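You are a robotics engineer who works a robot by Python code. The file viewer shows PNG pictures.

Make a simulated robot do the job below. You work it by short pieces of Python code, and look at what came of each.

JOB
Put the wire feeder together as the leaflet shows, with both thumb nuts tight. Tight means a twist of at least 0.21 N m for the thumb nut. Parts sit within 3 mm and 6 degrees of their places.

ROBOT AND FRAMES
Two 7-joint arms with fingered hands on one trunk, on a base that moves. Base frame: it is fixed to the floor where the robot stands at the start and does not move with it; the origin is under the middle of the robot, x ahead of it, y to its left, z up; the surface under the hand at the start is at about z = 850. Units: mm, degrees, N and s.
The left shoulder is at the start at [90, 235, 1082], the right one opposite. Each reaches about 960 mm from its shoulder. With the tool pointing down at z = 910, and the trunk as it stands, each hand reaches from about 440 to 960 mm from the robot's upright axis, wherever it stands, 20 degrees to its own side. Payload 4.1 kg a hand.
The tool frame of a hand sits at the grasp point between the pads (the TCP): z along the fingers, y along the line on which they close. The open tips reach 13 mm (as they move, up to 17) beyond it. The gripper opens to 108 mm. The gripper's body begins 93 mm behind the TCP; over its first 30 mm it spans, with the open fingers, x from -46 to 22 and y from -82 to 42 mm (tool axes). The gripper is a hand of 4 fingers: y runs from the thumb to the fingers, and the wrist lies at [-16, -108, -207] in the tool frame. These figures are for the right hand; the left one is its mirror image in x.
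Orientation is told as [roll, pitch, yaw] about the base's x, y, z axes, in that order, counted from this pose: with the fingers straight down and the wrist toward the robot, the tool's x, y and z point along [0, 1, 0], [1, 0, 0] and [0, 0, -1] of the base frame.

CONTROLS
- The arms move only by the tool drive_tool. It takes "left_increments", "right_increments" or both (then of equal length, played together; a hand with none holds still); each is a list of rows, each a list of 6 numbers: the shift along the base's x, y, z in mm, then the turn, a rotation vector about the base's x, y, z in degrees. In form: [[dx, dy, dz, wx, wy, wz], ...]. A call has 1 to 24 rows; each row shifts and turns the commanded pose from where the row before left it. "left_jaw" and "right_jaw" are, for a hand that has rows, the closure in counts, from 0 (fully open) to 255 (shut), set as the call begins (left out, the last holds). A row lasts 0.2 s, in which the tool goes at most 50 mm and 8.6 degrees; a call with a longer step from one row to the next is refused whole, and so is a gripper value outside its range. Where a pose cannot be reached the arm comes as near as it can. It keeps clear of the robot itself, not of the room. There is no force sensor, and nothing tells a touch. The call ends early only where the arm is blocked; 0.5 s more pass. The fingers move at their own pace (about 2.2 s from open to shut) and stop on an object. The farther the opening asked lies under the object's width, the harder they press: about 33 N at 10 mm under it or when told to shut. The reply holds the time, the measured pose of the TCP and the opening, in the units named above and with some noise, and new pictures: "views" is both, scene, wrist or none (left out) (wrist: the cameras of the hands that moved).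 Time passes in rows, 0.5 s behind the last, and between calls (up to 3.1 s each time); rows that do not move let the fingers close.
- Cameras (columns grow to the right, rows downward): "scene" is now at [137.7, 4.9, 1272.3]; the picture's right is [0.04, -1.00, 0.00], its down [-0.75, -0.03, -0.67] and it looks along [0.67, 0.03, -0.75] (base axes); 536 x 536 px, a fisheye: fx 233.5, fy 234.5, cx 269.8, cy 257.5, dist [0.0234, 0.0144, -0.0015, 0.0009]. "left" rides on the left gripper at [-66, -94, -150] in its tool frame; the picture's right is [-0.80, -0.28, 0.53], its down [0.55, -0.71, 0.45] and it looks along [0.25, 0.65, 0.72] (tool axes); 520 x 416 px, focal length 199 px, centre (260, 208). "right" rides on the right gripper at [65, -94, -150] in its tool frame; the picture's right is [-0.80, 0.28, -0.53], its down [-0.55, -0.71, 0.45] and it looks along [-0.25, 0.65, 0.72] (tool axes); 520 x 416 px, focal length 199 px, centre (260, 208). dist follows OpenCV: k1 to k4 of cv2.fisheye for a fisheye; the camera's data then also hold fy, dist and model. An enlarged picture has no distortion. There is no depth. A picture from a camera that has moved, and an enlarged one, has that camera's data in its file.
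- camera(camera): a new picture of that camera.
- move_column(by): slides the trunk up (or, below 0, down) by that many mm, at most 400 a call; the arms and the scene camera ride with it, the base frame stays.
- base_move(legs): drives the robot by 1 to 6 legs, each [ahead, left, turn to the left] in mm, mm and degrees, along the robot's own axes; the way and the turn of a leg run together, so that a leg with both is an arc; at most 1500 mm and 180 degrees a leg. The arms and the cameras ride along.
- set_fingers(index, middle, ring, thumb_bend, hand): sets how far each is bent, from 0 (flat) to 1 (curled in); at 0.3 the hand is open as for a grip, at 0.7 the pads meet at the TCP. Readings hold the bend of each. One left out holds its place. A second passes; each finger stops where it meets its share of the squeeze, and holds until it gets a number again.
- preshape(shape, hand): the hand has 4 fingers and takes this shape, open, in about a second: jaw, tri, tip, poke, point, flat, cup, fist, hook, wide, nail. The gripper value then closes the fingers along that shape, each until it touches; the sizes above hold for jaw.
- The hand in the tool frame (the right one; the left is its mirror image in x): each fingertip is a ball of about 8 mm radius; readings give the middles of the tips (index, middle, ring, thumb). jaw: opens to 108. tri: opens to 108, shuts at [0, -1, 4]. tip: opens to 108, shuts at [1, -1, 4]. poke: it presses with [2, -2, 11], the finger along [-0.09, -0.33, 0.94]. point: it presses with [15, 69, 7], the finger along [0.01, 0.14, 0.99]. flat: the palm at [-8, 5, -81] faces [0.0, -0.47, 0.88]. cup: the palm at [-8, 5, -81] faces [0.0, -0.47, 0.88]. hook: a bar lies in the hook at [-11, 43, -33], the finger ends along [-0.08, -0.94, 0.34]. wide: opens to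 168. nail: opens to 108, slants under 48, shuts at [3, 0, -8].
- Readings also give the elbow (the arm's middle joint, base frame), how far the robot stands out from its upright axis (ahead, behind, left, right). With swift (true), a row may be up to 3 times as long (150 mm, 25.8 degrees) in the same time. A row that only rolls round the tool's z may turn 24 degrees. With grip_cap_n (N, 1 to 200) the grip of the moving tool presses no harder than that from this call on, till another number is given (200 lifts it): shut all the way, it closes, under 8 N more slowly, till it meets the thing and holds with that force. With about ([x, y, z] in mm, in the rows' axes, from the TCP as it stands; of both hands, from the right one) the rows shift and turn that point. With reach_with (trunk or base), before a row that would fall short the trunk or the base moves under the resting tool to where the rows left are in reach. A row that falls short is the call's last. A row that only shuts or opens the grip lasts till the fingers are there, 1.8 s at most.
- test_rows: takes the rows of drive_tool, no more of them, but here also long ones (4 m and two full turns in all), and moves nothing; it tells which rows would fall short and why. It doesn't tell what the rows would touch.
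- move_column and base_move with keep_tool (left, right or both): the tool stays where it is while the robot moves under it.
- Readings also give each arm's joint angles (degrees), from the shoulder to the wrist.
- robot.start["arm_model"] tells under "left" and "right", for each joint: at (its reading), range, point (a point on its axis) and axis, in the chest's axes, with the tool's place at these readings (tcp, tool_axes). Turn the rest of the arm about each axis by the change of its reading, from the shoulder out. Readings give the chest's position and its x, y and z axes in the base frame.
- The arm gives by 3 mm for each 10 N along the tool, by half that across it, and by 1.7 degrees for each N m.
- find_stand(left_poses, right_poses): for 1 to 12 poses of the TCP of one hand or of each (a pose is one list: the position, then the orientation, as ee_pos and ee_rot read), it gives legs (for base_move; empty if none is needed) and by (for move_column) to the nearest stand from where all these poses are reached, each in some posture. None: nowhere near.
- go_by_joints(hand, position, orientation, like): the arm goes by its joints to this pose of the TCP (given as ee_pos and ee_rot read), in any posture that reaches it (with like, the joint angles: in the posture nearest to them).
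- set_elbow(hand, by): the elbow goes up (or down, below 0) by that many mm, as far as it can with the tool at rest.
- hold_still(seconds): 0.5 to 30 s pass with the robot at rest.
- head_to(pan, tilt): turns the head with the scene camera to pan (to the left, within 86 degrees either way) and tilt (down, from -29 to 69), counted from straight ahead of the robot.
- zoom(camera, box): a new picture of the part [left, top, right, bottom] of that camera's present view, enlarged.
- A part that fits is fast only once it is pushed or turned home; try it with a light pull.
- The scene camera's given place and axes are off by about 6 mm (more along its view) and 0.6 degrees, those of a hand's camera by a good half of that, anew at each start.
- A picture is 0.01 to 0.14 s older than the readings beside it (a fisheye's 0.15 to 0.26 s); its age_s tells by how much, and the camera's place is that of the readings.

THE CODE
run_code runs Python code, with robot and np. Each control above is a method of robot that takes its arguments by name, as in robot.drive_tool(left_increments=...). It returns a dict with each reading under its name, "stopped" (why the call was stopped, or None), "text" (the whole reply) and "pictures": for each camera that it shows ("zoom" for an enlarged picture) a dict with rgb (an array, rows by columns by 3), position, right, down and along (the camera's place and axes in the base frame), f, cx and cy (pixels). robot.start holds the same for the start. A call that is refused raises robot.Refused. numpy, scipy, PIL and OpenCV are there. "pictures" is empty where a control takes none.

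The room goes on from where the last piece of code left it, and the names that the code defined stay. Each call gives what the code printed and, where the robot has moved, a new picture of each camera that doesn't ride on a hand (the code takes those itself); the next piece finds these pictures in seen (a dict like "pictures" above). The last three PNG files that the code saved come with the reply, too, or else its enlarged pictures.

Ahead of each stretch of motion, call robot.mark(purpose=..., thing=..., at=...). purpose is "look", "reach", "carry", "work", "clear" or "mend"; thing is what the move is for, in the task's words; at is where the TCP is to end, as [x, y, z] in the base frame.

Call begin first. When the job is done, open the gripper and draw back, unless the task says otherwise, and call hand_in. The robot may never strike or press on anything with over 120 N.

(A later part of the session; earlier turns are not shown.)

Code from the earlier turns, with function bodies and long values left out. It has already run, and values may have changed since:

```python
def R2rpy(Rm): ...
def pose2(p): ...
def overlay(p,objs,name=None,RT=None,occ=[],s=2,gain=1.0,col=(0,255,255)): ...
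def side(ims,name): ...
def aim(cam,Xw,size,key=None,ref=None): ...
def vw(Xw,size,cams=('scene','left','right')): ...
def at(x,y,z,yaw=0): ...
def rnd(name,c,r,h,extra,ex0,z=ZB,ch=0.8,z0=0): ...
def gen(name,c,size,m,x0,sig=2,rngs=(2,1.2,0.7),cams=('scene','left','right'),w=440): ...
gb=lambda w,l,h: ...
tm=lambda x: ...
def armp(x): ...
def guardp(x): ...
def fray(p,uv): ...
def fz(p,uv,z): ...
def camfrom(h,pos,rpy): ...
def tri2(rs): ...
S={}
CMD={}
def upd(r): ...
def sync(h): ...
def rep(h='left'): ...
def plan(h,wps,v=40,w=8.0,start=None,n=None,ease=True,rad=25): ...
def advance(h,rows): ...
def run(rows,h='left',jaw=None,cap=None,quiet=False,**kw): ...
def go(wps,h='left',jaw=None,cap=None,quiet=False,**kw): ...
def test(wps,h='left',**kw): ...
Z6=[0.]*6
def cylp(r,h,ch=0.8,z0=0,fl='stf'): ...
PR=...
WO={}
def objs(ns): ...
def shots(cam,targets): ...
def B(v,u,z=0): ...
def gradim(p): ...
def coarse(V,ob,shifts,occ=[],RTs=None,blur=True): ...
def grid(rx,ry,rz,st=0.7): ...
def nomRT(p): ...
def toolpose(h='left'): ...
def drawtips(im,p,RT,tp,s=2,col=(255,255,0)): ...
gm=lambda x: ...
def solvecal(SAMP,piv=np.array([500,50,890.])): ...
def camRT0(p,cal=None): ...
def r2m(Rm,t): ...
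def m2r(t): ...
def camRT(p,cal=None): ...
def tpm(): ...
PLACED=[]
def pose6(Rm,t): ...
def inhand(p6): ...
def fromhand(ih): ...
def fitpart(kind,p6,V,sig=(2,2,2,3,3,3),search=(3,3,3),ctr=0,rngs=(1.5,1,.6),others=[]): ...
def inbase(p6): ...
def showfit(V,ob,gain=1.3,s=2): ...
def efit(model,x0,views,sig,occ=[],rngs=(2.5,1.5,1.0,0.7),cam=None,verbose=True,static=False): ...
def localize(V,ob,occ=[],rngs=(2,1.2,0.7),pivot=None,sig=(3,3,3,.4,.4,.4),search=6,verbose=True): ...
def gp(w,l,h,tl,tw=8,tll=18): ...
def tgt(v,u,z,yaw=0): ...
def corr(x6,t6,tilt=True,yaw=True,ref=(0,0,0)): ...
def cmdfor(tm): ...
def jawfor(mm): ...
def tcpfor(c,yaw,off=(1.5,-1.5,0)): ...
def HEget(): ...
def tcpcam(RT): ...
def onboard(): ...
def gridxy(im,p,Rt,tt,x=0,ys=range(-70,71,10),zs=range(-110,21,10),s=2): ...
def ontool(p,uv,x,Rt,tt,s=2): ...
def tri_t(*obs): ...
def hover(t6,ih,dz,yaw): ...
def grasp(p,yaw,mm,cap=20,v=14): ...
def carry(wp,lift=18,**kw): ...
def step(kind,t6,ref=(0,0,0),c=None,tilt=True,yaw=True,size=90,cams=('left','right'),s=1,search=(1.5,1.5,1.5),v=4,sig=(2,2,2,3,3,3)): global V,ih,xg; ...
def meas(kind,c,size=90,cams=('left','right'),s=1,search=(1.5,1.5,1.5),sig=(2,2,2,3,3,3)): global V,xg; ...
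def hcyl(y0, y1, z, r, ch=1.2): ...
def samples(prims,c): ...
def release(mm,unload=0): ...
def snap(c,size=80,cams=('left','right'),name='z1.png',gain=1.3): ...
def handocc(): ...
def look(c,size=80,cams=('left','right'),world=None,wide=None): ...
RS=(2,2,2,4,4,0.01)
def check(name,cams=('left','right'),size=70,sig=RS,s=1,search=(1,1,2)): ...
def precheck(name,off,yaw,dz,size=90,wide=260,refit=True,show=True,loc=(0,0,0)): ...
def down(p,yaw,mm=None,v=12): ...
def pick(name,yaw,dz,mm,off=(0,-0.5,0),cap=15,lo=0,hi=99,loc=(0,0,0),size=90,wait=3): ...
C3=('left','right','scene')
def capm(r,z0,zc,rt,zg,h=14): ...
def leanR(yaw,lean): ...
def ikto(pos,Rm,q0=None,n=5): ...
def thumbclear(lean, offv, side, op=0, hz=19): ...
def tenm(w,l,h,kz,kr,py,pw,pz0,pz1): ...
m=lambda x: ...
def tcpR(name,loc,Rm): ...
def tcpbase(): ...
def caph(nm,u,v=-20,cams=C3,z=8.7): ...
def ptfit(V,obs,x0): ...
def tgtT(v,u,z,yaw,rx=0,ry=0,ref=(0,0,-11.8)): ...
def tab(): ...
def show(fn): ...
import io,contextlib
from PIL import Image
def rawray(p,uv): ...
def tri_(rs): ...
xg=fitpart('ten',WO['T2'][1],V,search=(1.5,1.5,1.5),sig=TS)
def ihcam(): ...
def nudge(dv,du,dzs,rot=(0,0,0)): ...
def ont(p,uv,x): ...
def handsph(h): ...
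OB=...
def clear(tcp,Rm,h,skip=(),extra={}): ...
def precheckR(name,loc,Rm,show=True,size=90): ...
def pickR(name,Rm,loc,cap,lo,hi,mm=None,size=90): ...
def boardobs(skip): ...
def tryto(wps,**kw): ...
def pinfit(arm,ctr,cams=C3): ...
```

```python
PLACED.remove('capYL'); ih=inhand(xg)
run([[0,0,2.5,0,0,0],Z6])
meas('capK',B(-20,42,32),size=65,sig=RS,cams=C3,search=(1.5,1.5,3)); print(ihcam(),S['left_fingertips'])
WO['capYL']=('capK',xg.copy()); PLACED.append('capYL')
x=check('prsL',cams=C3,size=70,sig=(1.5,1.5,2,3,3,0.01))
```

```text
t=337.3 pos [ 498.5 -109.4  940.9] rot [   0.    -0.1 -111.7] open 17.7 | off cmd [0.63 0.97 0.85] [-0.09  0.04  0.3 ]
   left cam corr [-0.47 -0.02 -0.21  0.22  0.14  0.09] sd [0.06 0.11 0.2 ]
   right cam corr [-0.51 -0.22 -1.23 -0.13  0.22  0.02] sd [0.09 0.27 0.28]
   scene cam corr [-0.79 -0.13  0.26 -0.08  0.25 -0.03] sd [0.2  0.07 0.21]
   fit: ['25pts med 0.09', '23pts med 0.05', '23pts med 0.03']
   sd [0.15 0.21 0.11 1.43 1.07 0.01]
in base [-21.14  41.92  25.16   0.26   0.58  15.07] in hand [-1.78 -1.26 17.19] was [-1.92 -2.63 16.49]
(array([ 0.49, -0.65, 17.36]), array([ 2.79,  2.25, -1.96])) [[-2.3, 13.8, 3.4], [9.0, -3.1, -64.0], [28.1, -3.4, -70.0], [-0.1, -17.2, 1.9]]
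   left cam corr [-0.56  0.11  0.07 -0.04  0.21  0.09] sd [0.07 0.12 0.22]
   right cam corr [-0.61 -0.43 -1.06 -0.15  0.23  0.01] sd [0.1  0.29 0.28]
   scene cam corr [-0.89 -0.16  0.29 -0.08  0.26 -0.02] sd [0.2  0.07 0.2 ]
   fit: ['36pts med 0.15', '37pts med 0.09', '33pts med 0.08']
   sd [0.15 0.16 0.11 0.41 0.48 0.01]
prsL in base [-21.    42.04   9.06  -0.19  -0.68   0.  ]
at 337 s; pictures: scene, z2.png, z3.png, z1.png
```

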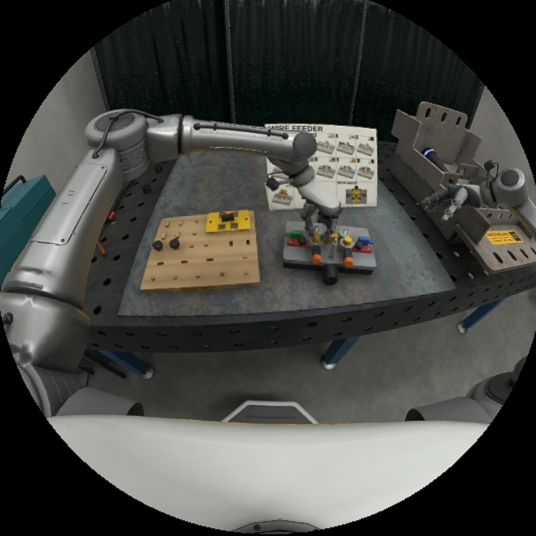

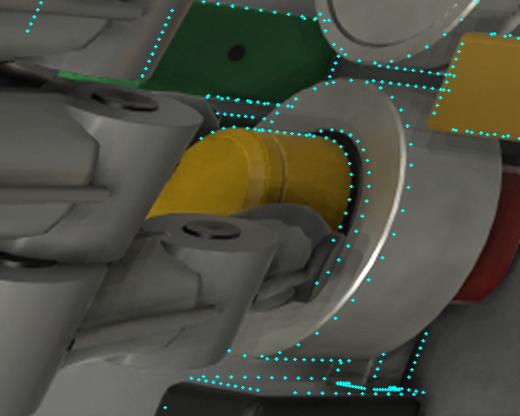

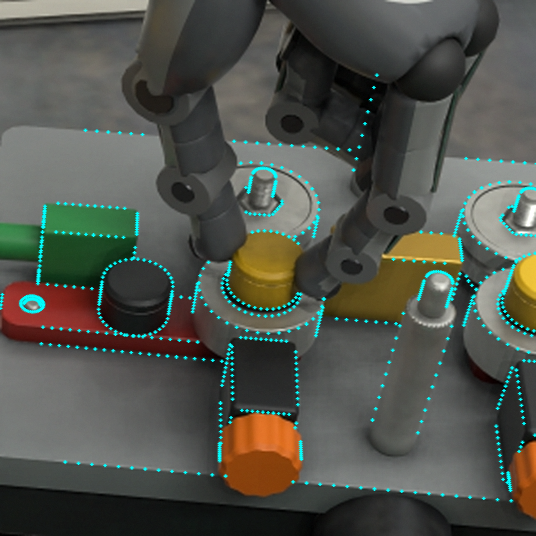

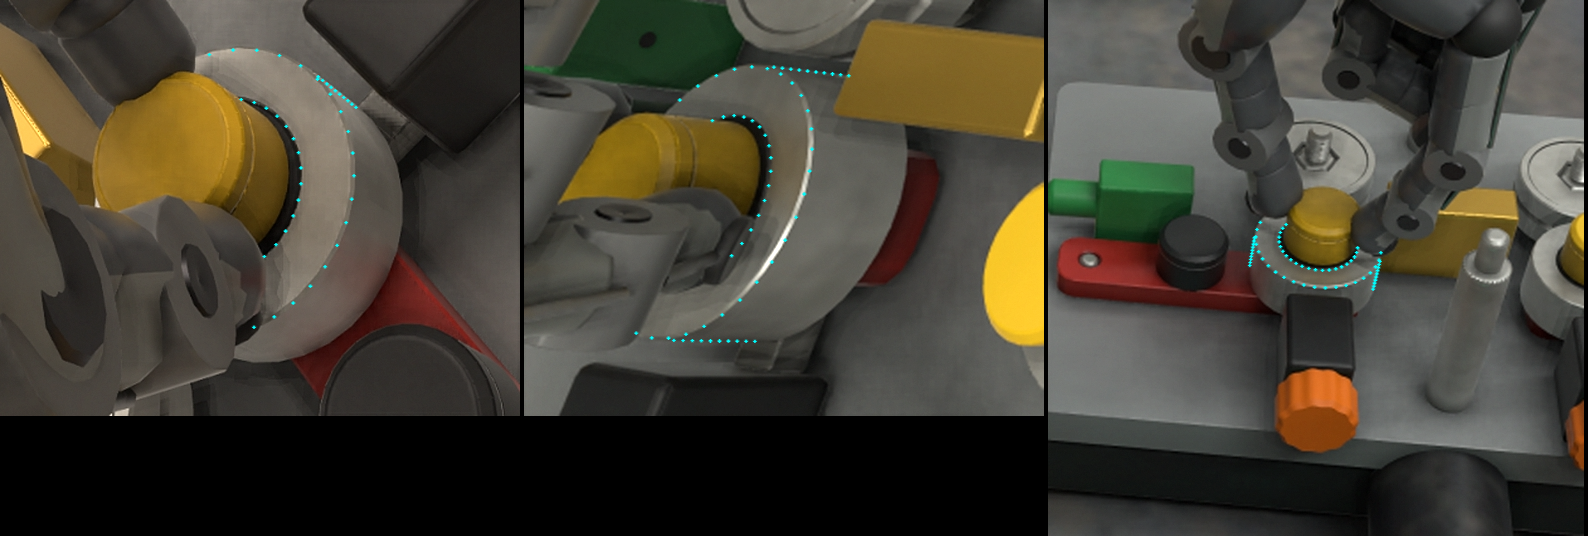

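```python
run([[0,0,-3.0,0,0,0]],quiet=True)
robot.mark(purpose='clear',thing='yellow cap (left arm)',at=[499,-105,1000])
run([Z6,Z6],jaw=jawfor(31),cap=200); print(S['left_fingertips'])
assert S['left_opening']>25
WO['capYL']=('capK',tgt(-21,42,24.5,0))
OB['yL']=('c',-21,42,11,38.5); OB['yR']=('c',-20.6,-42,11,38.5)
def yawtest(u,y0,y1,z=48.5):
    c=CMD['left'][0]; e0=R2rpy(CMD['left'][1]); p=cmdfor(B(20,u,z))
    rows=[[0,0,60,0,0,0]]; d=p+[0,0,50]-(c+[0,0,60])
    rows+=[[*map(float,d/3),0,0,float((y0-e0[2])/3)]]*3+[[0,0,-50,0,0,0]]
    n=int(np.ceil(abs(y1-y0)/15)); rows+=[[0,0,0,0,0,float((y1-y0)/n)]]*n
    t=robot.test_rows(left_increments=rows)['text']; print(u,y0,y1,n,t.split('\n')[0][:330])
for u in (42,-42):
    yawtest(u,-100,110); yawtest(u,60,-180); yawtest(u,30,-180); yawtest(u,-60,-195)
```

```text
t=339.7 pos [ 498.7 -109.8  938.8] rot [   0.    -0.1 -111.8] open 29.9 | off cmd [0.83 0.57 1.75] [-0.09  0.04  0.2 ]
[[0.1, 22.6, 3.0], [9.1, -4.3, -52.1], [26.3, -7.9, -60.1], [1.2, -23.1, 3.0]]
42 -100 110 14 every row is in reach
42 60 -180 16 left hand would fall short: row 21 (row 21: joint 6 at its end (1 is at the shoulder); short by 2.0 mm and 4.0 degrees; no clear posture reaches the last pose from here; it does with the base 100.0 mm ahead and 0.0 to the left; it does with the tool turned by [0.0, -30.0, 0.0] degrees about the base axes; with reach_with the rob
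42 30 -180 14 left hand would fall short: row 19 (row 19: joint 6 at its end (1 is at the shoulder); short by 2.0 mm and 4.0 degrees; no clear posture reaches the last pose from here; it does with the base 100.0 mm ahead and 0.0 to the left; it does with the tool turned by [0.0, -30.0, 0.0] degrees about the base axes; with reach_with the rob
42 -60 -195 9 left hand would fall short: row 13, 14 (row 13: joint 6 at its end (1 is at the shoulder); short by 2.0 mm and 6.0 degrees; no clear posture reaches the last pose from here; it does with the base 100.0 mm ahead and 0.0 to the left; it does with the tool turned by [-8.0, -29.0, 0.0] degrees about the base axes; with reach_with th
-42 -100 110 14 left hand would fall short: row 18, 19 (row 18: the arm would meet the robot's body; short by 0.0 mm and 16.0 degrees; no clear posture reaches the last pose from here; it does with the base 71.0 mm ahead and -71.0 to the left; it does with the tool turned by [-28.0, -10.0, 0.0] degrees about the base axes; with reach_with the r
-42 60 -180 16 left hand would fall short: row 19, 20, 21 (row 19: the arm is stretched; short by 1.0 mm and 3.0 degrees; no clear posture reaches the last pose from here; it does with the base 71.0 mm ahead and -71.0 to the left; it does with the tool turned by [0.0, -30.0, 0.0] degrees about the base axes; with reach_with the robot looks for
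-42 30 -180 14 left hand would fall short: row 17, 18, 19 (row 17: the arm is stretched; short by 1.0 mm and 3.0 degrees; no clear posture reaches the last pose from here; it does with the base 71.0 mm ahead and -71.0 to the left; it does with the tool turned by [0.0, -30.0, 0.0] degrees about the base axes; with reach_with the robot looks for
-42 -60 -195 9 left hand would fall short: row 11, 12, 13, 14 (row 11: the arm is stretched; short by 1.0 mm and 3.0 degrees; no clear posture reaches the last pose from here; it does with the base 200.0 mm ahead and 0.0 to the left; it does with the tool turned by [-8.0, -29.0, 0.0] degrees about the base axes; with reach_with the robot looks
at 340 s; pictures: scene
```

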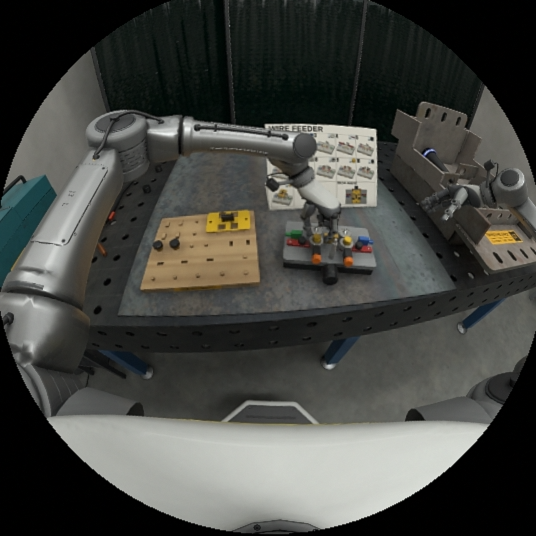

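```python
TP=np.array([1.5,0.8,3.5])
Rm=leanR(-40,0); eT=R2rpy(Rm); pT=cmdfor(tcpR('nut1',(0,0,20.5),Rm))
c=CMD['left'][0]; e0=R2rpy(CMD['left'][1])
w1=[(c+[0,4,45],e0),(c+[3,60,68],e0+[0,0,12])]
w2=[([510,150,990],[0,0,-62]),(pT+[0,-15,62],eT),(pT+[0,0,27],eT)]
tryto([(c+[0,0,20],e0)]+w1+w2+[(pT,eT)],v=42,w=8.3,rad=30)
robot.mark(purpose='reach',thing='thumb nut',at=[float(x) for x in pT])
run([[0,0,7,0,0,0],[0,0,13,0,0,0]]+plan('left',w1,start=(c+[0,0,20],CMD['left'][1]),v=35,w=8,rad=20))
upd(robot.preshape(shape='tri',hand='left')); print(S['left_shape'],S['left_fingertips'])
run(plan('left',w2,v=42,w=8.3,rad=30)+[Z6],jaw=jawfor(43))
print(precheckR('nut1',(0,0,20.5),Rm,size=80), S['left_opening'],S['left_fingertips'])
```

```text
14 every row is in reach | left fingertips at the last pose, as now bent (base frame): [[523.0, 288.0, 891.0], [508.0, 312.0, 947.0], [516.0, 328.0, 955.0], [488.0, 318.0, 892.0]]
t=341.4 pos [ 501.3  -50.5 1008.1] rot [ -0.3  -0.1 -99.8] open 29.9 | off cmd [ 0.43 -0.13  3.05] [-0.05  0.31  0.2 ]
tri [[-8.5, 58.7, 4.9], [10.0, 57.6, 4.1], [26.3, -7.9, -60.1], [6.3, -60.1, 1.8]]
t=345.5 pos [503.7 300.1 923. ] rot [ -0.3   0.1 -39.6] open 41.6 | off cmd [-1.17 -2.22  3.47] [-0.17  0.27  0.4 ]
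   corr [-1.51  1.2  -0.95  0.04  0.01 -0.05] tcp by camera [504.11 299.98 920.29] [ -0.43   0.14 -39.46] by reading [506.22 300.12 920.57]
   fit: ['38pts med 0.13']
   part shift [ 0.11  0.04 -0.  ]
[  2.39   1.03 -28.68] 41.6 [[-9.1, 29.5, 4.4], [9.4, 28.6, 4.0], [26.3, -7.9, -60.1], [1.5, -30.5, 2.4]]
at 346 s; pictures: scene, z1.png
```

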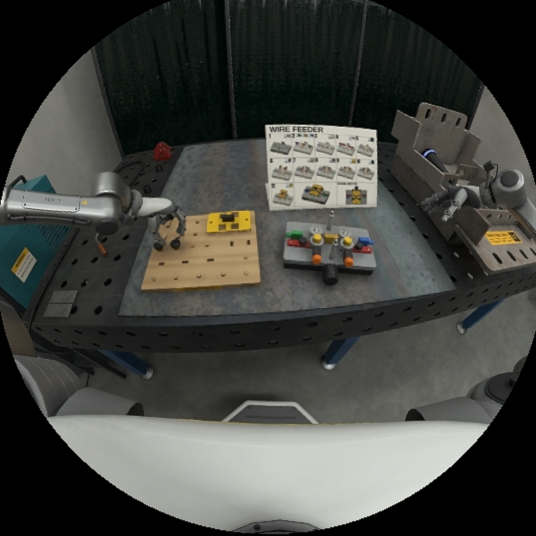

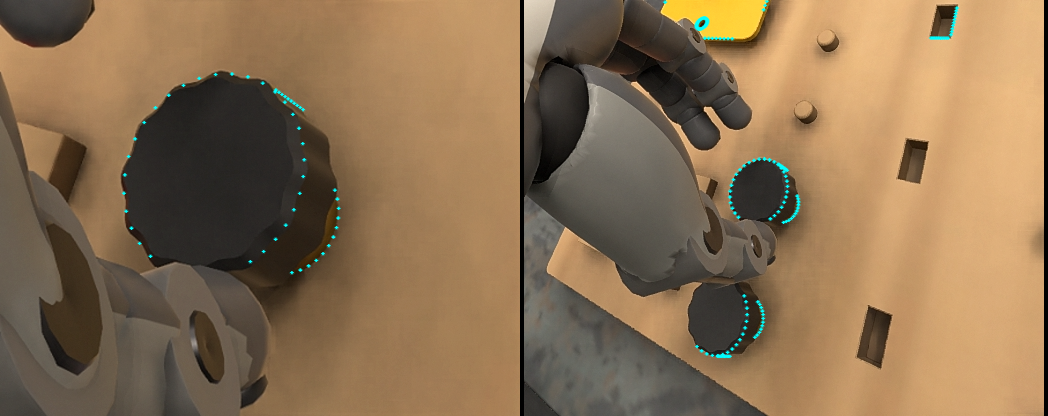

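```python
c=WO['nut1'][1][:3]; VN=[]
for cam in C3:
    VV=shots(cam,[(c+[0,0,13],55 if cam!='scene' else 70),(c,260)])
    x=localize(VV,objs(onboard()),occ=handocc(),pivot=c,search=4,sig=(2,2,1.5,.25,.25,.25),rngs=(1.5,1,.6),verbose=False); print(cam,x); VN.append(VV[0])
side([overlay(p,objs(['nut1']),s=1,occ=handocc(),gain=2.0) for p in VN],'z1.png')
side([overlay(p,[],s=1,gain=2.2) for p in VN],'z2.png')
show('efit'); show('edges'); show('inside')
```

```text
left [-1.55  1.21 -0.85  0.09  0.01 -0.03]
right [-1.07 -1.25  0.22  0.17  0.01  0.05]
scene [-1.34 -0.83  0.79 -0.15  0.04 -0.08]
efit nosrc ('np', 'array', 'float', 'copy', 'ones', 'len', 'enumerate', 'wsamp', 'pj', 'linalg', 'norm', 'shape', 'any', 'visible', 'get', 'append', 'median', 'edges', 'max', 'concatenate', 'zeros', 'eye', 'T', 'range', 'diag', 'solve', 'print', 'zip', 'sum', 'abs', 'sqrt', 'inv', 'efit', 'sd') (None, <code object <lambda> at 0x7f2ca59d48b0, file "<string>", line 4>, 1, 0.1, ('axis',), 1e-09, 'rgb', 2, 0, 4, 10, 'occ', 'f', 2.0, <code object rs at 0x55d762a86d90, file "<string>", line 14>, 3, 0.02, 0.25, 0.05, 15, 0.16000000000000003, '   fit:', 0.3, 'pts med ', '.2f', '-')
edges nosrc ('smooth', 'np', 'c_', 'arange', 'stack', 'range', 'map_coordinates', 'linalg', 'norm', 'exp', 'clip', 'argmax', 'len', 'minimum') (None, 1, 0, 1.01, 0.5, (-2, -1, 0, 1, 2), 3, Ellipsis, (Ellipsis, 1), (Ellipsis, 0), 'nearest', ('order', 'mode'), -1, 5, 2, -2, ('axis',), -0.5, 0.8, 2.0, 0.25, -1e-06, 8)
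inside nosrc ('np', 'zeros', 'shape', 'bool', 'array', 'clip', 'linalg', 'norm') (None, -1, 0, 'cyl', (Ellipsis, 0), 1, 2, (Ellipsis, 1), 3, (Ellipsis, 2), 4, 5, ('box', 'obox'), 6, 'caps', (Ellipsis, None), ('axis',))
at 346 s; pictures: z1.png, z2.png
```

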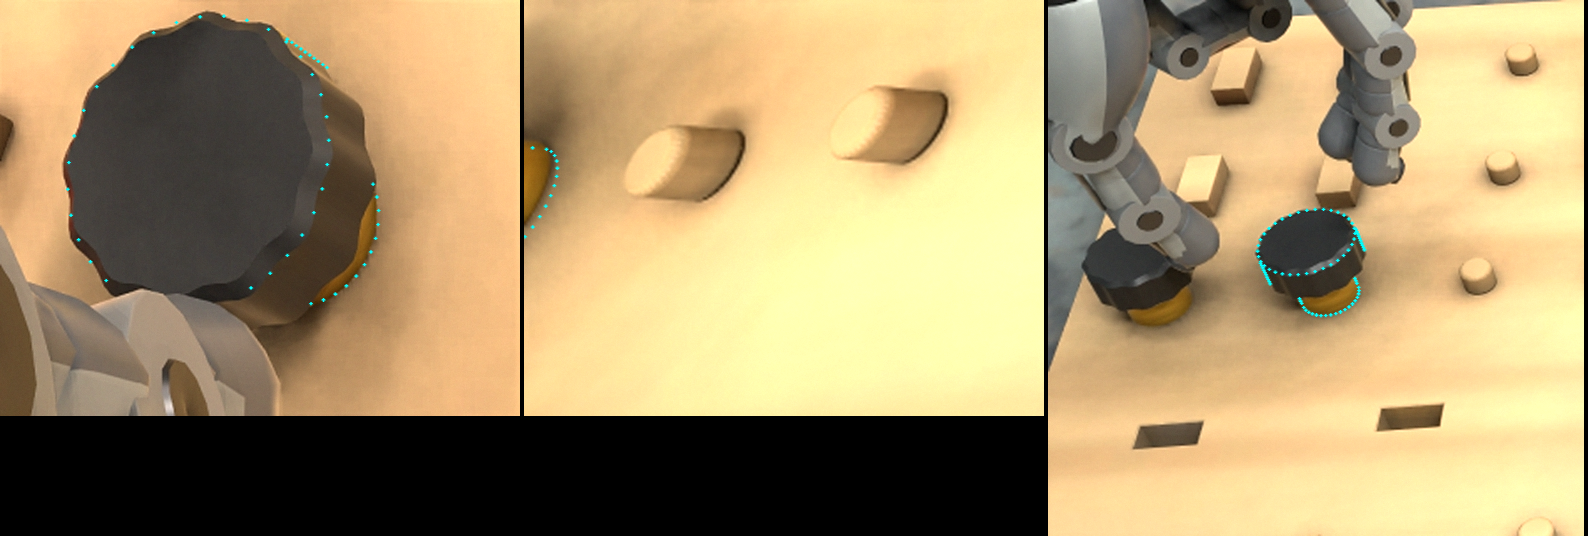

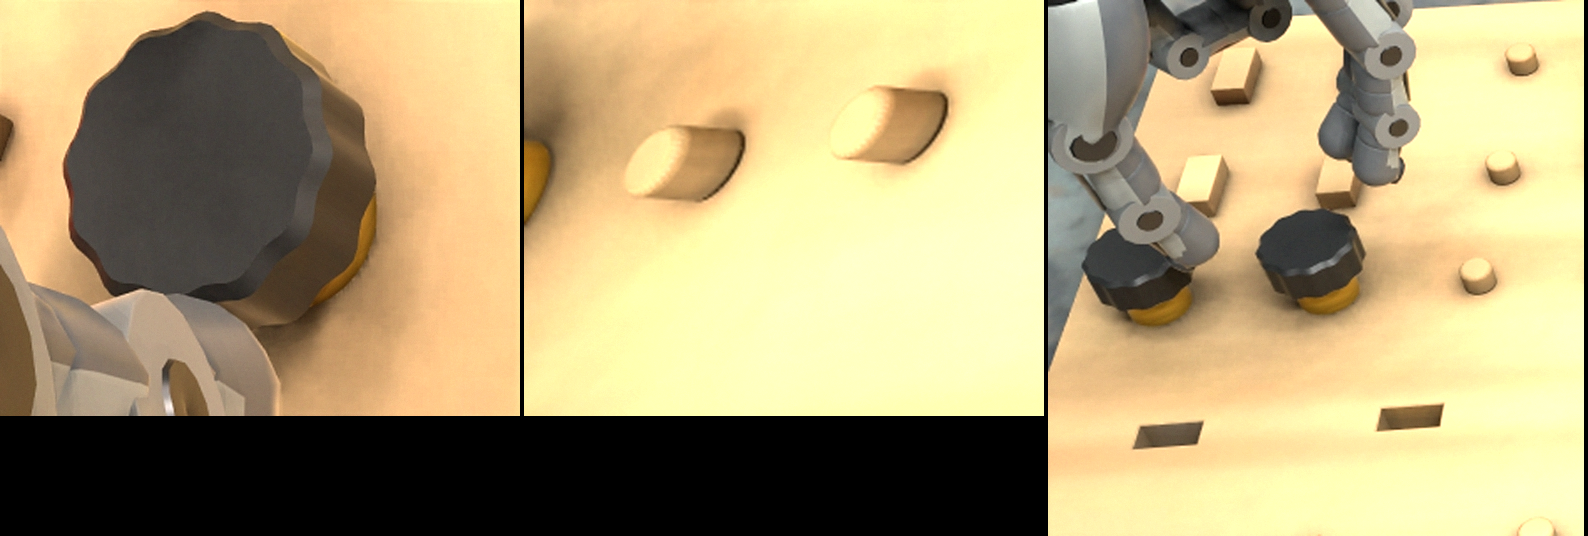

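```python
def nutm(r0,a,zt,zb,rc,z0=0.6):
    th=np.arange(48)*np.pi/24; r=r0+a*np.cos(12*th)
    return [('poly',[(x,y,zt) for x,y in zip(r*np.cos(th),r*np.sin(th))],2),('poly',[(x,y,zb) for x,y in zip(r*np.cos(th),r*np.sin(th))],2),
            ('cyl',0,0,r0-a-0.35,zb+0.3,zt-0.3,''),('cyl',0,0,rc,z0,zb,'sb')]
p6=WO['nut1'][1].copy(); best=None
for y0 in range(0,30,5):
    with contextlib.redirect_stdout(io.StringIO()) as f_:
        y=efit(lambda y:[(nutm(*y[3:8]),pose2(np.r_[p6[0]+y[0],p6[1]+y[1],p6[2],0,0,y[2]]))],[0,0,y0,15.5,0.5,25,14,9.1],[VN[0],VN[2]],[1,1,5,.4,.2,1,1.5,.4],occ=handocc(),rngs=(1.2,.8,.5))
    print(y0,y,f_.getvalue().strip())
```

```text
0 [ 0.24  0.17 -6.57 15.58  0.43 25.19 14.77  9.61] fit: ['94pts med 0.06', '95pts med 0.09']
5 [ 0.16  0.19  7.95 15.59 -0.18 25.23 14.78  9.57] fit: ['87pts med 0.11', '93pts med 0.10']
10 [ 0.1   0.2  10.38 15.65 -0.05 25.16 14.64  9.55] fit: ['70pts med 0.10', '75pts med 0.06']
15 [ 0.21  0.17 22.07 15.56  0.4  25.21 14.74  9.62] fit: ['92pts med 0.07', '98pts med 0.08']
20 [ 0.23  0.17 22.67 15.56  0.47 25.23 14.76  9.63] fit: ['109pts med 0.05', '100pts med 0.08']
25 [ 0.23  0.18 22.77 15.55  0.47 25.22 14.75  9.6 ] fit: ['108pts med 0.05', '103pts med 0.07']
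at 346 s; pictures: none, as the robot has not moved
```

```python
PR['nutL']=nutm(15.55,0.47,25.22,14.75,9.6)
WO['nut1']=('nutL',np.r_[p6[0]+0.2,p6[1]+0.15,p6[2],0,0,22.7])
side([overlay(p,objs(['nut1']),s=1,occ=handocc(),gain=2.0) for p in (VN[0],VN[2])],'z2.png')
ih=pickR('nut1',Rm,(0,0,20.5),15,22,36,size=80); print(ih)
```

```text
corr [-1.59  1.22 -0.8   0.08 -0.01 -0.02] tcp by camera [504.02 299.95 920.44] [ -0.38   0.15 -39.43] by reading [506.22 300.12 920.57]
   fit: ['115pts med 0.03']
   part shift [ 0.04 -0.02 -0.03]
descent [  2.62   1.15 -28.77]
t=346.9 pos [506.8 303.7 894.5] rot [ -0.3   0.1 -39.6] open 41.6 | off cmd [-0.17  0.46  3.14] [-0.17  0.27  0.4 ]
   corr [ 0.88 -0.94  0.82 -0.19 -0.02 -0.1 ] tcp by camera [507.99 302.93 891.93] [ -0.44   0.09 -39.44] by reading [509.31 303.77 892.07]
   fit: ['154pts med 0.03']
   part shift [ 0.02 -0.02 -0.2 ]
rest [-1.37 -1.83 -0.27]
t=348.2 pos [506.4 302.  893.7] rot [ -0.3   0.1 -39.6] open 22.0 | off cmd [0.39 0.04 2.53] [-0.17  0.27  0.4 ]
[[-10.3, 17.3, 4.4], [8.8, 17.9, 4.2], [26.3, -7.9, -60.1], [1.6, -23.1, 2.9]]
Traceback (most recent call last):
  File "code190", line 4, in <module>
    ih=pickR('nut1',Rm,(0,0,20.5),15,22,36,size=80); print(ih)
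  File "code158", line 9, in pickR
    assert lo<S['left_opening']<hi
           ^^^^^^^^^^^^^^^^^^^^^^^
AssertionError
at 348 s; pictures: scene, z2.png, z3.png
```

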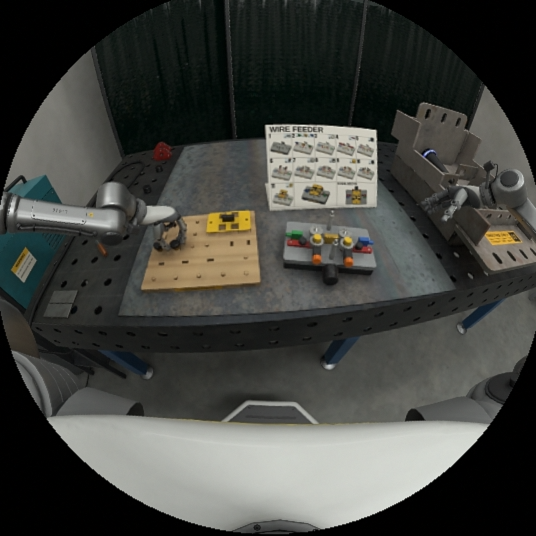

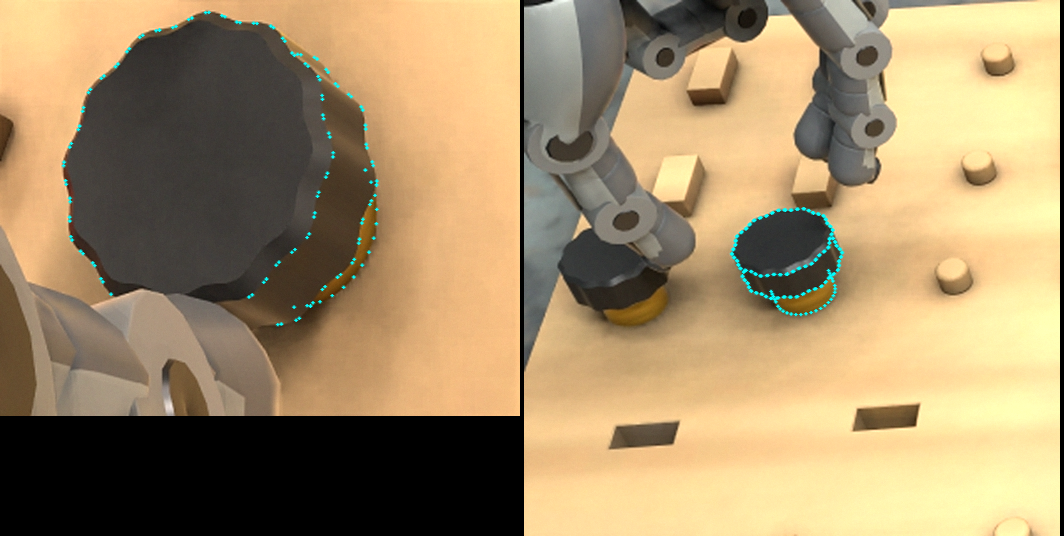

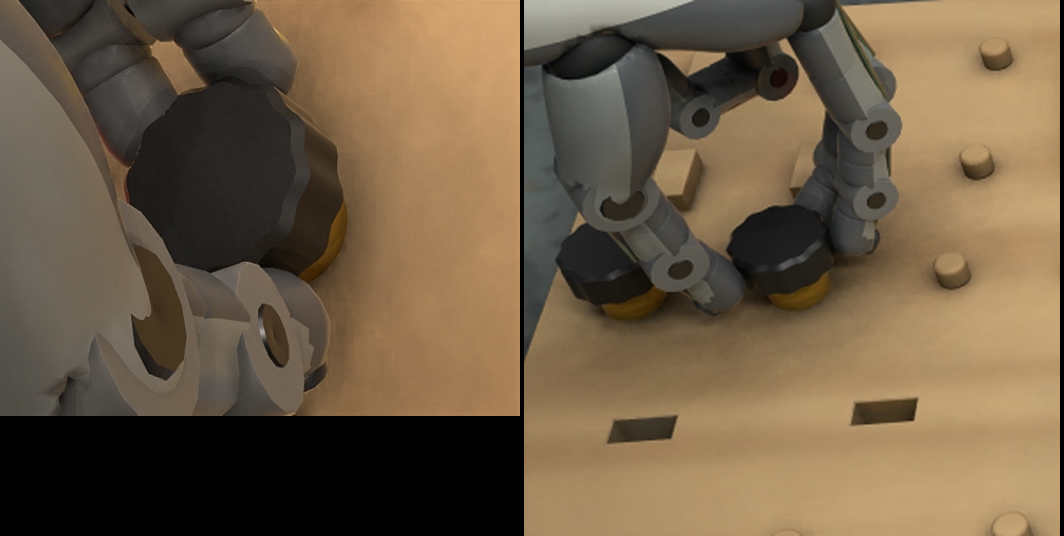

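```python
VV=shots('left',[(c+[0,0,13],70),(c,260)])
x=localize(VV,objs([k for k in onboard() if k!='nut1']),occ=handocc(),pivot=c,search=4,sig=(2,2,1.5,.25,.25,.25),rngs=(1.5,1,.6),verbose=False)
NS=(2,2,2,3,3,8)
V=[VV[0]]; xg=fitpart('nutL',WO['nut1'][1],V,search=(1.5,1.5,0.5),sig=(1,1,.3,2,2,8)); print(xg,ihcam())
ih=inhand(xg); ihc=ihcam()[0]; WO.pop('nut1')
RN=leanR(50,0); eN=R2rpy(RN); ph=cmdfor(B(20,42,45)-RN@ihc)-[0.8,0,1]
robot.mark(purpose='carry',thing='thumb nut (left shaft)',at=[float(x) for x in ph-[0,0,14]])
wps=[([515,230,975],[0,0,-25]),(ph+[0,70,35],[0,0,40]),(ph+[0,2,24],eN),(ph,eN)]
tryto([(CMD['left'][0]+[0,0,20],eT)]+wps+[(ph-[0,0,20],eN),(ph-[0,0,20],[0,0,-130])],v=50,w=12.5,rad=25)
```

```text
fit: ['88pts med 0.04']
   sd [0.25 0.27 0.27 0.66 0.4  0.91]
[508.   302.37 867.19   0.36  -0.2   21.03] (array([ 1.28,  0.06, 24.17]), array([ 1.33, -0.43,  0.19]))
Traceback (most recent call last):
  File "code191", line 9, in <module>
    tryto([(CMD['left'][0]+[0,0,20],eT)]+wps+[(ph-[0,0,20],eN),(ph-[0,0,20],[0,0,-130])],v=50,w=12.5,rad=25)
    ~~~~~^^^^^^^^^^^^^^^^^^^^^^^^^^^^^^^^^^^^^^^^^^^^^^^^^^^^^^^^^^^^^^^^^^^^^^^^^^^^^^^^^^^^^^^^^^^^^^^^^^^
  File "code171", line 5, in tryto
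    rows=plan('left',wps,**kw); t=robot.test_rows(left_increments=rows)['text']; print(len(rows),t[:420].replace('\n',' | '))
                                  ~~~~~~~~~~~~~~~^^^^^^^^^^^^^^^^^^^^^^
Refused: the rows must be a list of 1 to 24 entries
at 348 s; pictures: 1984_zoom.png, 1985_zoom.png
```

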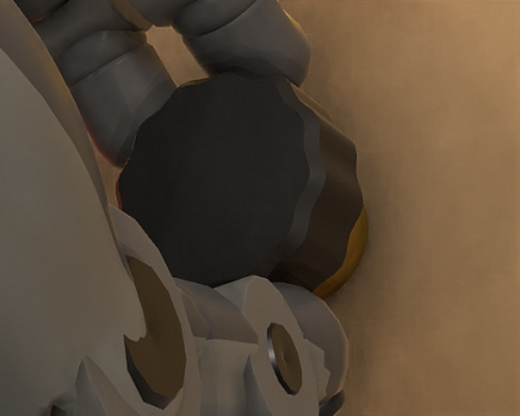

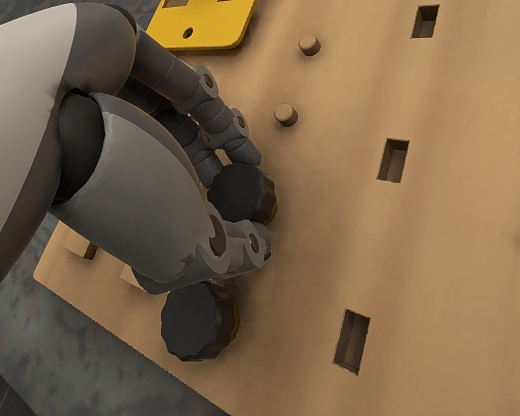

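```python
tryto([(CMD['left'][0]+[0,0,20],eT)]+wps+[(ph-[0,0,20],eN),(ph-[0,0,20],[0,0,-130])],v=70,w=17,rad=25)
wps=[([515,230,975],[0,0,-32]),([530,60,985],[0,0,0]),(ph+[0,50,35],[0,0,38]),(ph+[0,2,24],eN),(ph,eN)]
tryto([(CMD['left'][0]+[0,0,20],eT)]+wps+[(ph-[0,0,20],eN),(ph-[0,0,20],[0,0,-130])],v=70,w=17,rad=25)
```

```text
19 every row is in reach | left fingertips at the last pose, as now bent (base frame): [[521.0, -117.0, 943.0], [535.0, -130.0, 944.0], [566.0, -121.0, 1008.0], [554.0, -94.0, 945.0]]
19 every row is in reach | left fingertips at the last pose, as now bent (base frame): [[521.0, -117.0, 943.0], [535.0, -130.0, 944.0], [565.0, -121.0, 1008.0], [554.0, -94.0, 945.0]]
at 348 s; pictures: scene
```

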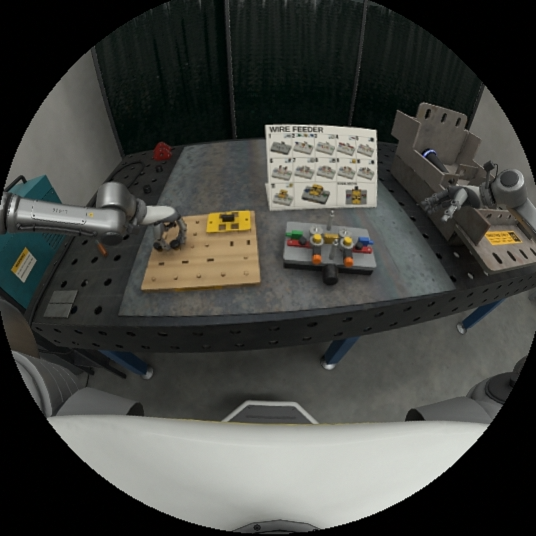

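```python
carry(wps,lift=18,rad=25)
meas('nutL',B(20,42,55),size=80,sig=NS,cams=C3,search=(3,3,3)); print(ihcam())
```

```text
rows 17
t=352.8 pos [ 539.1 -109.4  968.3] rot [-0.1 -0.1 49.9] open 20.4 | off cmd [-0.36  0.96  3.09] [ 0.01 -0.14 -0.1 ]
[[-10.3, 17.3, 4.4], [10.2, 17.2, 4.2], [27.2, -4.0, -71.1], [0.5, -20.8, 2.0]]
   left cam corr [ 1.59  0.72  0.05 -0.01  0.06  0.06] sd [0.08 0.12 0.22]
   right cam corr [-0.43 -0.05 -1.61 -0.13  0.2   0.02] sd [0.06 0.23 0.22]
   scene cam corr [-0.58 -0.19  0.07 -0.08  0.24 -0.03] sd [0.2  0.07 0.2 ]
   fit: ['35pts med 0.18', '70pts med 0.07', '73pts med 0.06']
   sd [0.12 0.13 0.06 0.29 0.24 0.79]
in base [ 20.34  43.64  46.76   0.96  -1.39 115.66] in hand [ 0.35 -0.17 23.  ] was [-0.25 -0.85 24.08]
(array([ 1.09, -0.65, 23.01]), array([4.48, 0.97, 0.14]))
at 353 s; pictures: scene, z1.png, z2.png, z3.png
```

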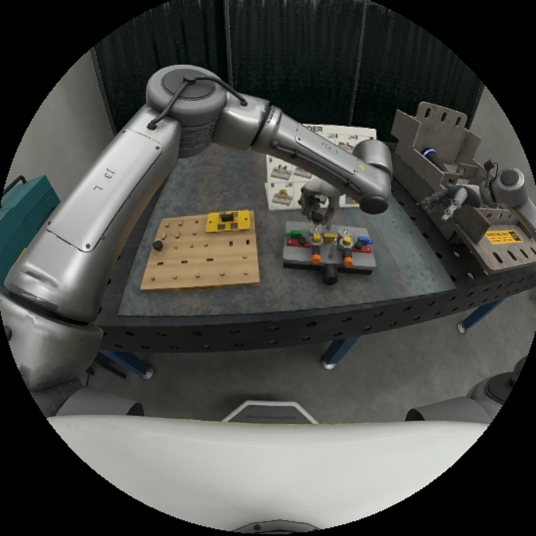

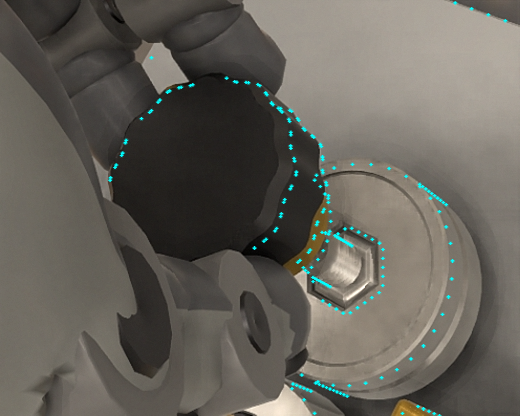

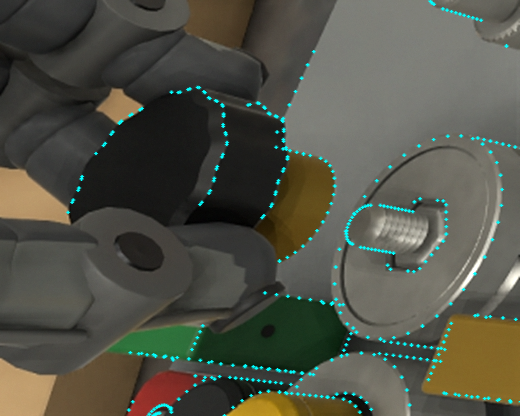

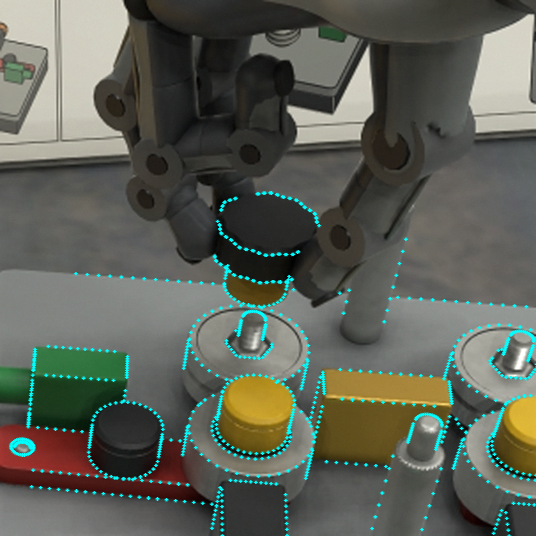

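```python
RSC=('right','scene')
ih=inhand(xg)
meas('nutL',B(20,42,50),size=70,sig=NS,cams=RSC,search=(1.5,1.5,1.5))
snap(B(20,42,32),size=30,cams=('right',),name='z3.png',gain=1.5)
Image.open('z3.png').resize((1040,832),Image.LANCZOS).save('z3.png')
```

```text
right cam corr [-0.47 -0.04 -1.6  -0.13  0.18  0.02] sd [0.06 0.24 0.22]
   scene cam corr [-0.65 -0.18  0.16 -0.05  0.26 -0.04] sd [0.21 0.08 0.2 ]
   fit: ['77pts med 0.06', '90pts med 0.04']
   sd [0.12 0.11 0.06 0.27 0.23 0.79]
in base [ 20.31  43.32  46.77   1.22  -1.17 115.35] in hand [ 0.18 -0.45 22.99] was [ 0.35 -0.17 23.  ]
at 353 s; pictures: z1.png, z2.png, z3.png
```

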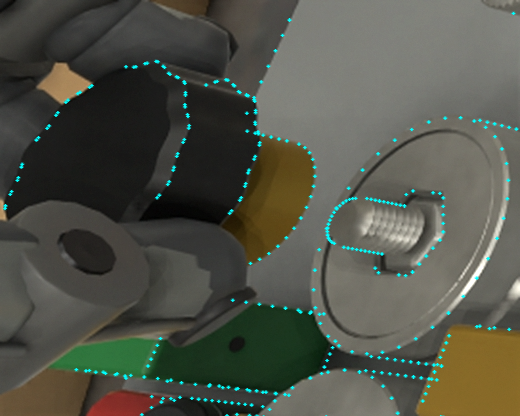

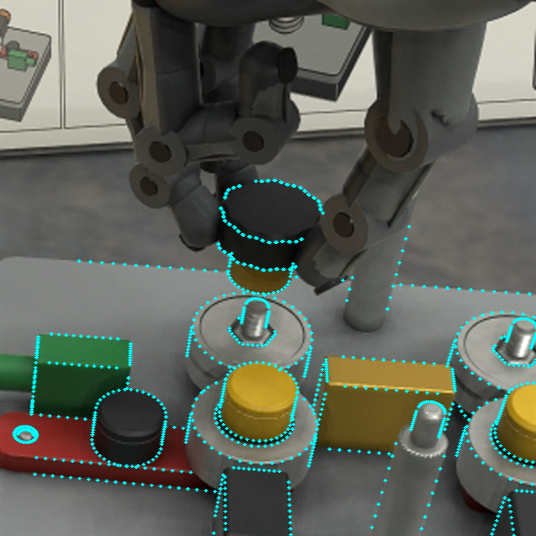

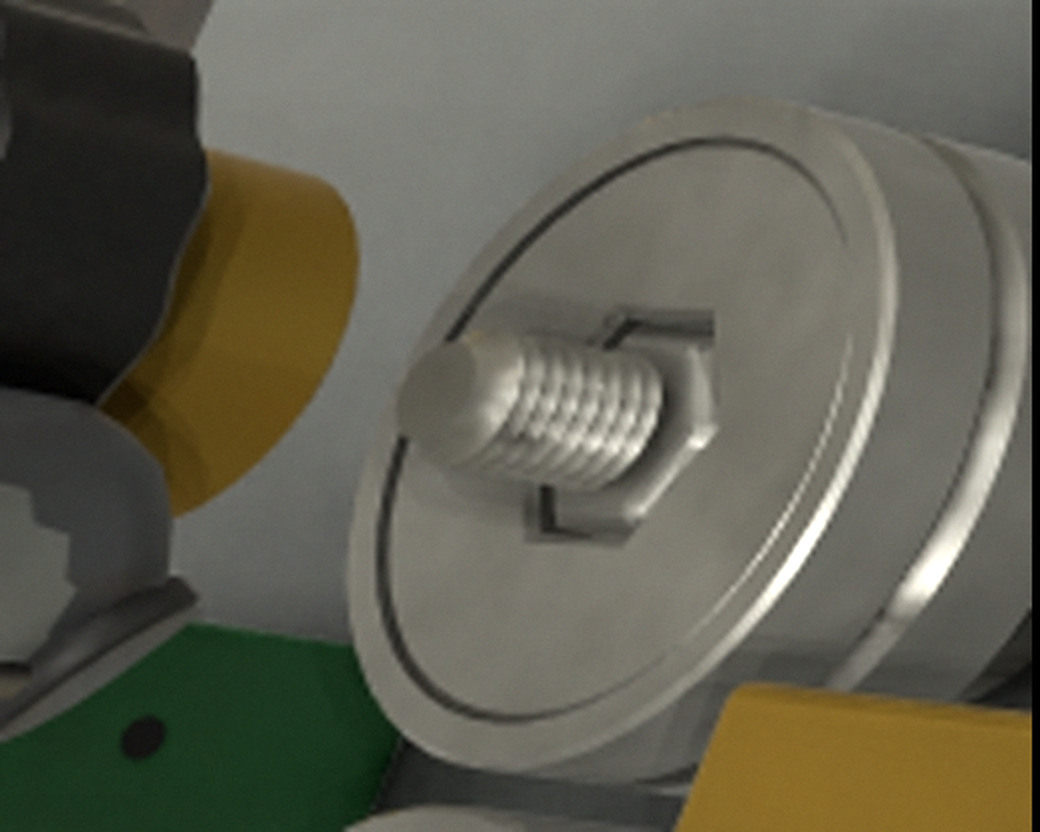

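```python
ih=inhand(xg)
p,e=corr(xg,tgt(20,42,37.3,0),yaw=False); print(p-CMD['left'][0],e)
e=0.8*np.array(e)+0.2*R2rpy(CMD['left'][1])
go([(p,e)],v=5,w=3); run([Z6],quiet=True)
meas('nutL',B(20,42,45),size=70,sig=NS,cams=RSC,search=(1.5,1.5,1.5))
```

```text
[-1.04 -1.03 -9.47] [-1.62 -0.49 50.01]
t=353.9 pos [ 537.7 -111.4  958.5] rot [-1.3 -0.2 50.3] open 20.4 | off cmd [-0.72 -0.01  2.76] [-0.15  0.12  0.29]
   right cam corr [-0.5  -0.07 -1.46 -0.14  0.19  0.02] sd [0.06 0.24 0.24]
   scene cam corr [-0.44 -0.13 -0.15 -0.1   0.23 -0.04] sd [0.2  0.08 0.19]
   fit: ['78pts med 0.05', '87pts med 0.05']
   sd [0.13 0.12 0.06 0.29 0.25 0.74]
in base [ 19.57  41.58  37.22   0.49  -0.32 115.8 ] in hand [ 0.27  0.16 22.74] was [ 0.18 -0.45 22.99]
at 355 s; pictures: scene, z1.png, z2.png
```

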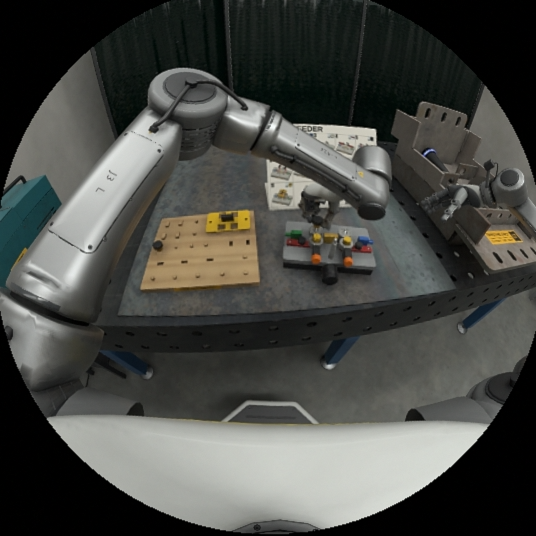

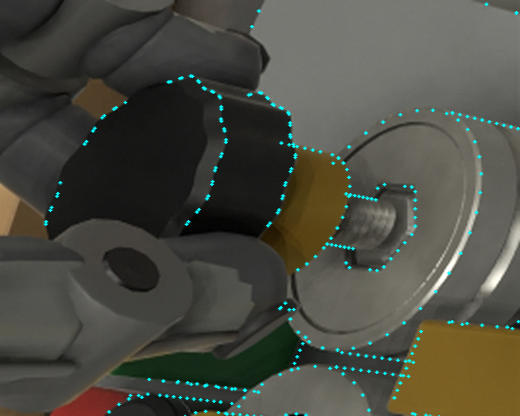

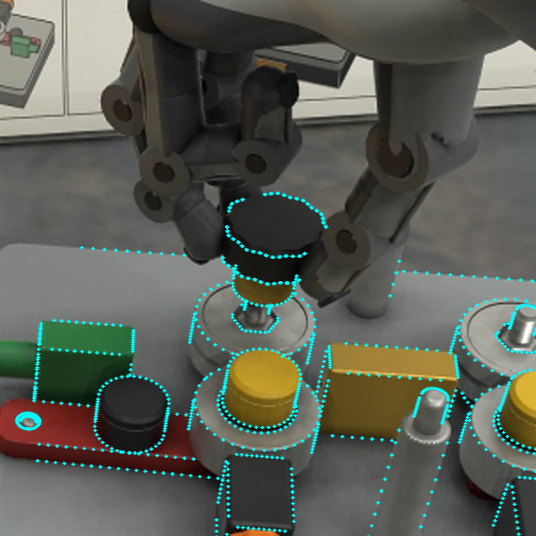

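```python
ih=inhand(xg)
nudge(0.4,0.4,[-1.5,-2.5,-2.2])
meas('nutL',B(20,42,42),size=70,sig=NS,cams=RSC,search=(1.5,1.5,3)); print(S['left_fingertips'])
```

```text
t=355.9 pos [ 539.  -110.5  952.8] rot [-1.4 -0.5 50.2] open 21.0 | off cmd [0.15 0.52 3.26] [ 0.01 -0.15  0.19]
   right cam corr [-0.47 -0.11 -1.44 -0.16  0.19 -0.02] sd [0.07 0.24 0.23]
   scene cam corr [-0.51 -0.07 -0.09 -0.1   0.25 -0.03] sd [0.2  0.08 0.2 ]
   fit: ['68pts med 0.05', '80pts med 0.05']
   sd [0.14 0.12 0.06 0.32 0.25 0.83]
in base [ 20.63  42.54  31.01   0.31  -0.39 115.95] in hand [ 0.61 -0.17 23.24] was [ 0.27  0.16 22.74]
[[-10.3, 17.3, 4.4], [10.2, 17.2, 4.2], [27.2, -4.0, -71.1], [0.5, -20.8, 2.0]]
at 356 s; pictures: scene, z1.png, z2.png
```

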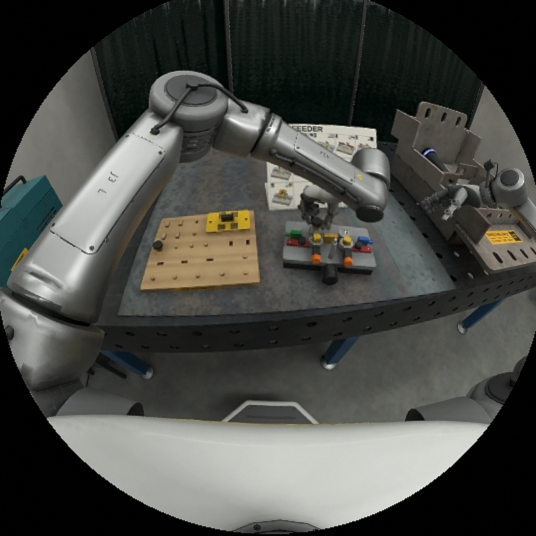

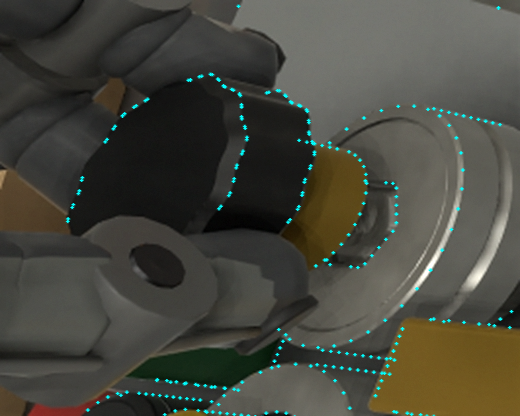

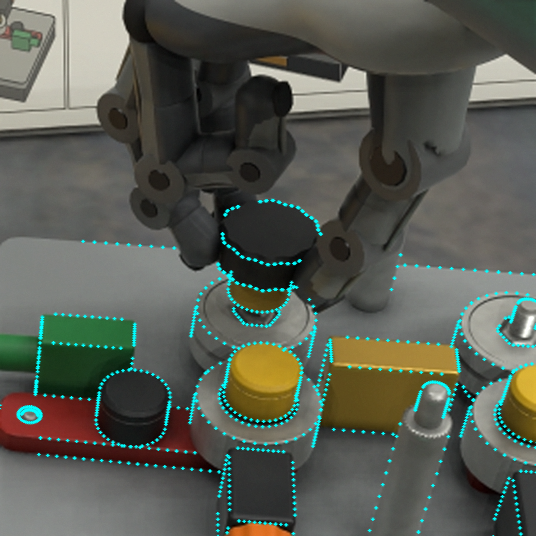

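```python
ih=inhand(xg)
nudge(-0.45,-0.4,[-2,-2])
meas('nutL',B(20,42,40),size=70,sig=NS,cams=RSC,search=(1.5,1.5,3)); print(S['left_fingertips'])
```

```text
t=357.0 pos [ 539.6 -110.   950.1] rot [-1.6 -0.6 50.3] open 20.9 | off cmd [1.23 1.38 4.56] [-0.04 -0.37  0.29]
   right cam corr [-0.51 -0.13 -1.51 -0.15  0.19  0.02] sd [0.07 0.23 0.22]
   scene cam corr [-0.34 -0.15 -0.19 -0.08  0.24 -0.04] sd [0.2  0.08 0.2 ]
   fit: ['86pts med 0.05', '97pts med 0.05']
   sd [0.13 0.11 0.06 0.28 0.23 0.74]
in base [ 20.11  42.1   28.75  -0.29  -0.26 115.63] in hand [ 1.   -1.64 22.77] was [ 0.61 -0.17 23.24]
[[-10.3, 17.3, 4.4], [9.1, 17.2, 4.1], [27.2, -4.0, -71.1], [1.9, -22.3, 3.0]]
at 357 s; pictures: scene, z1.png, z2.png
```

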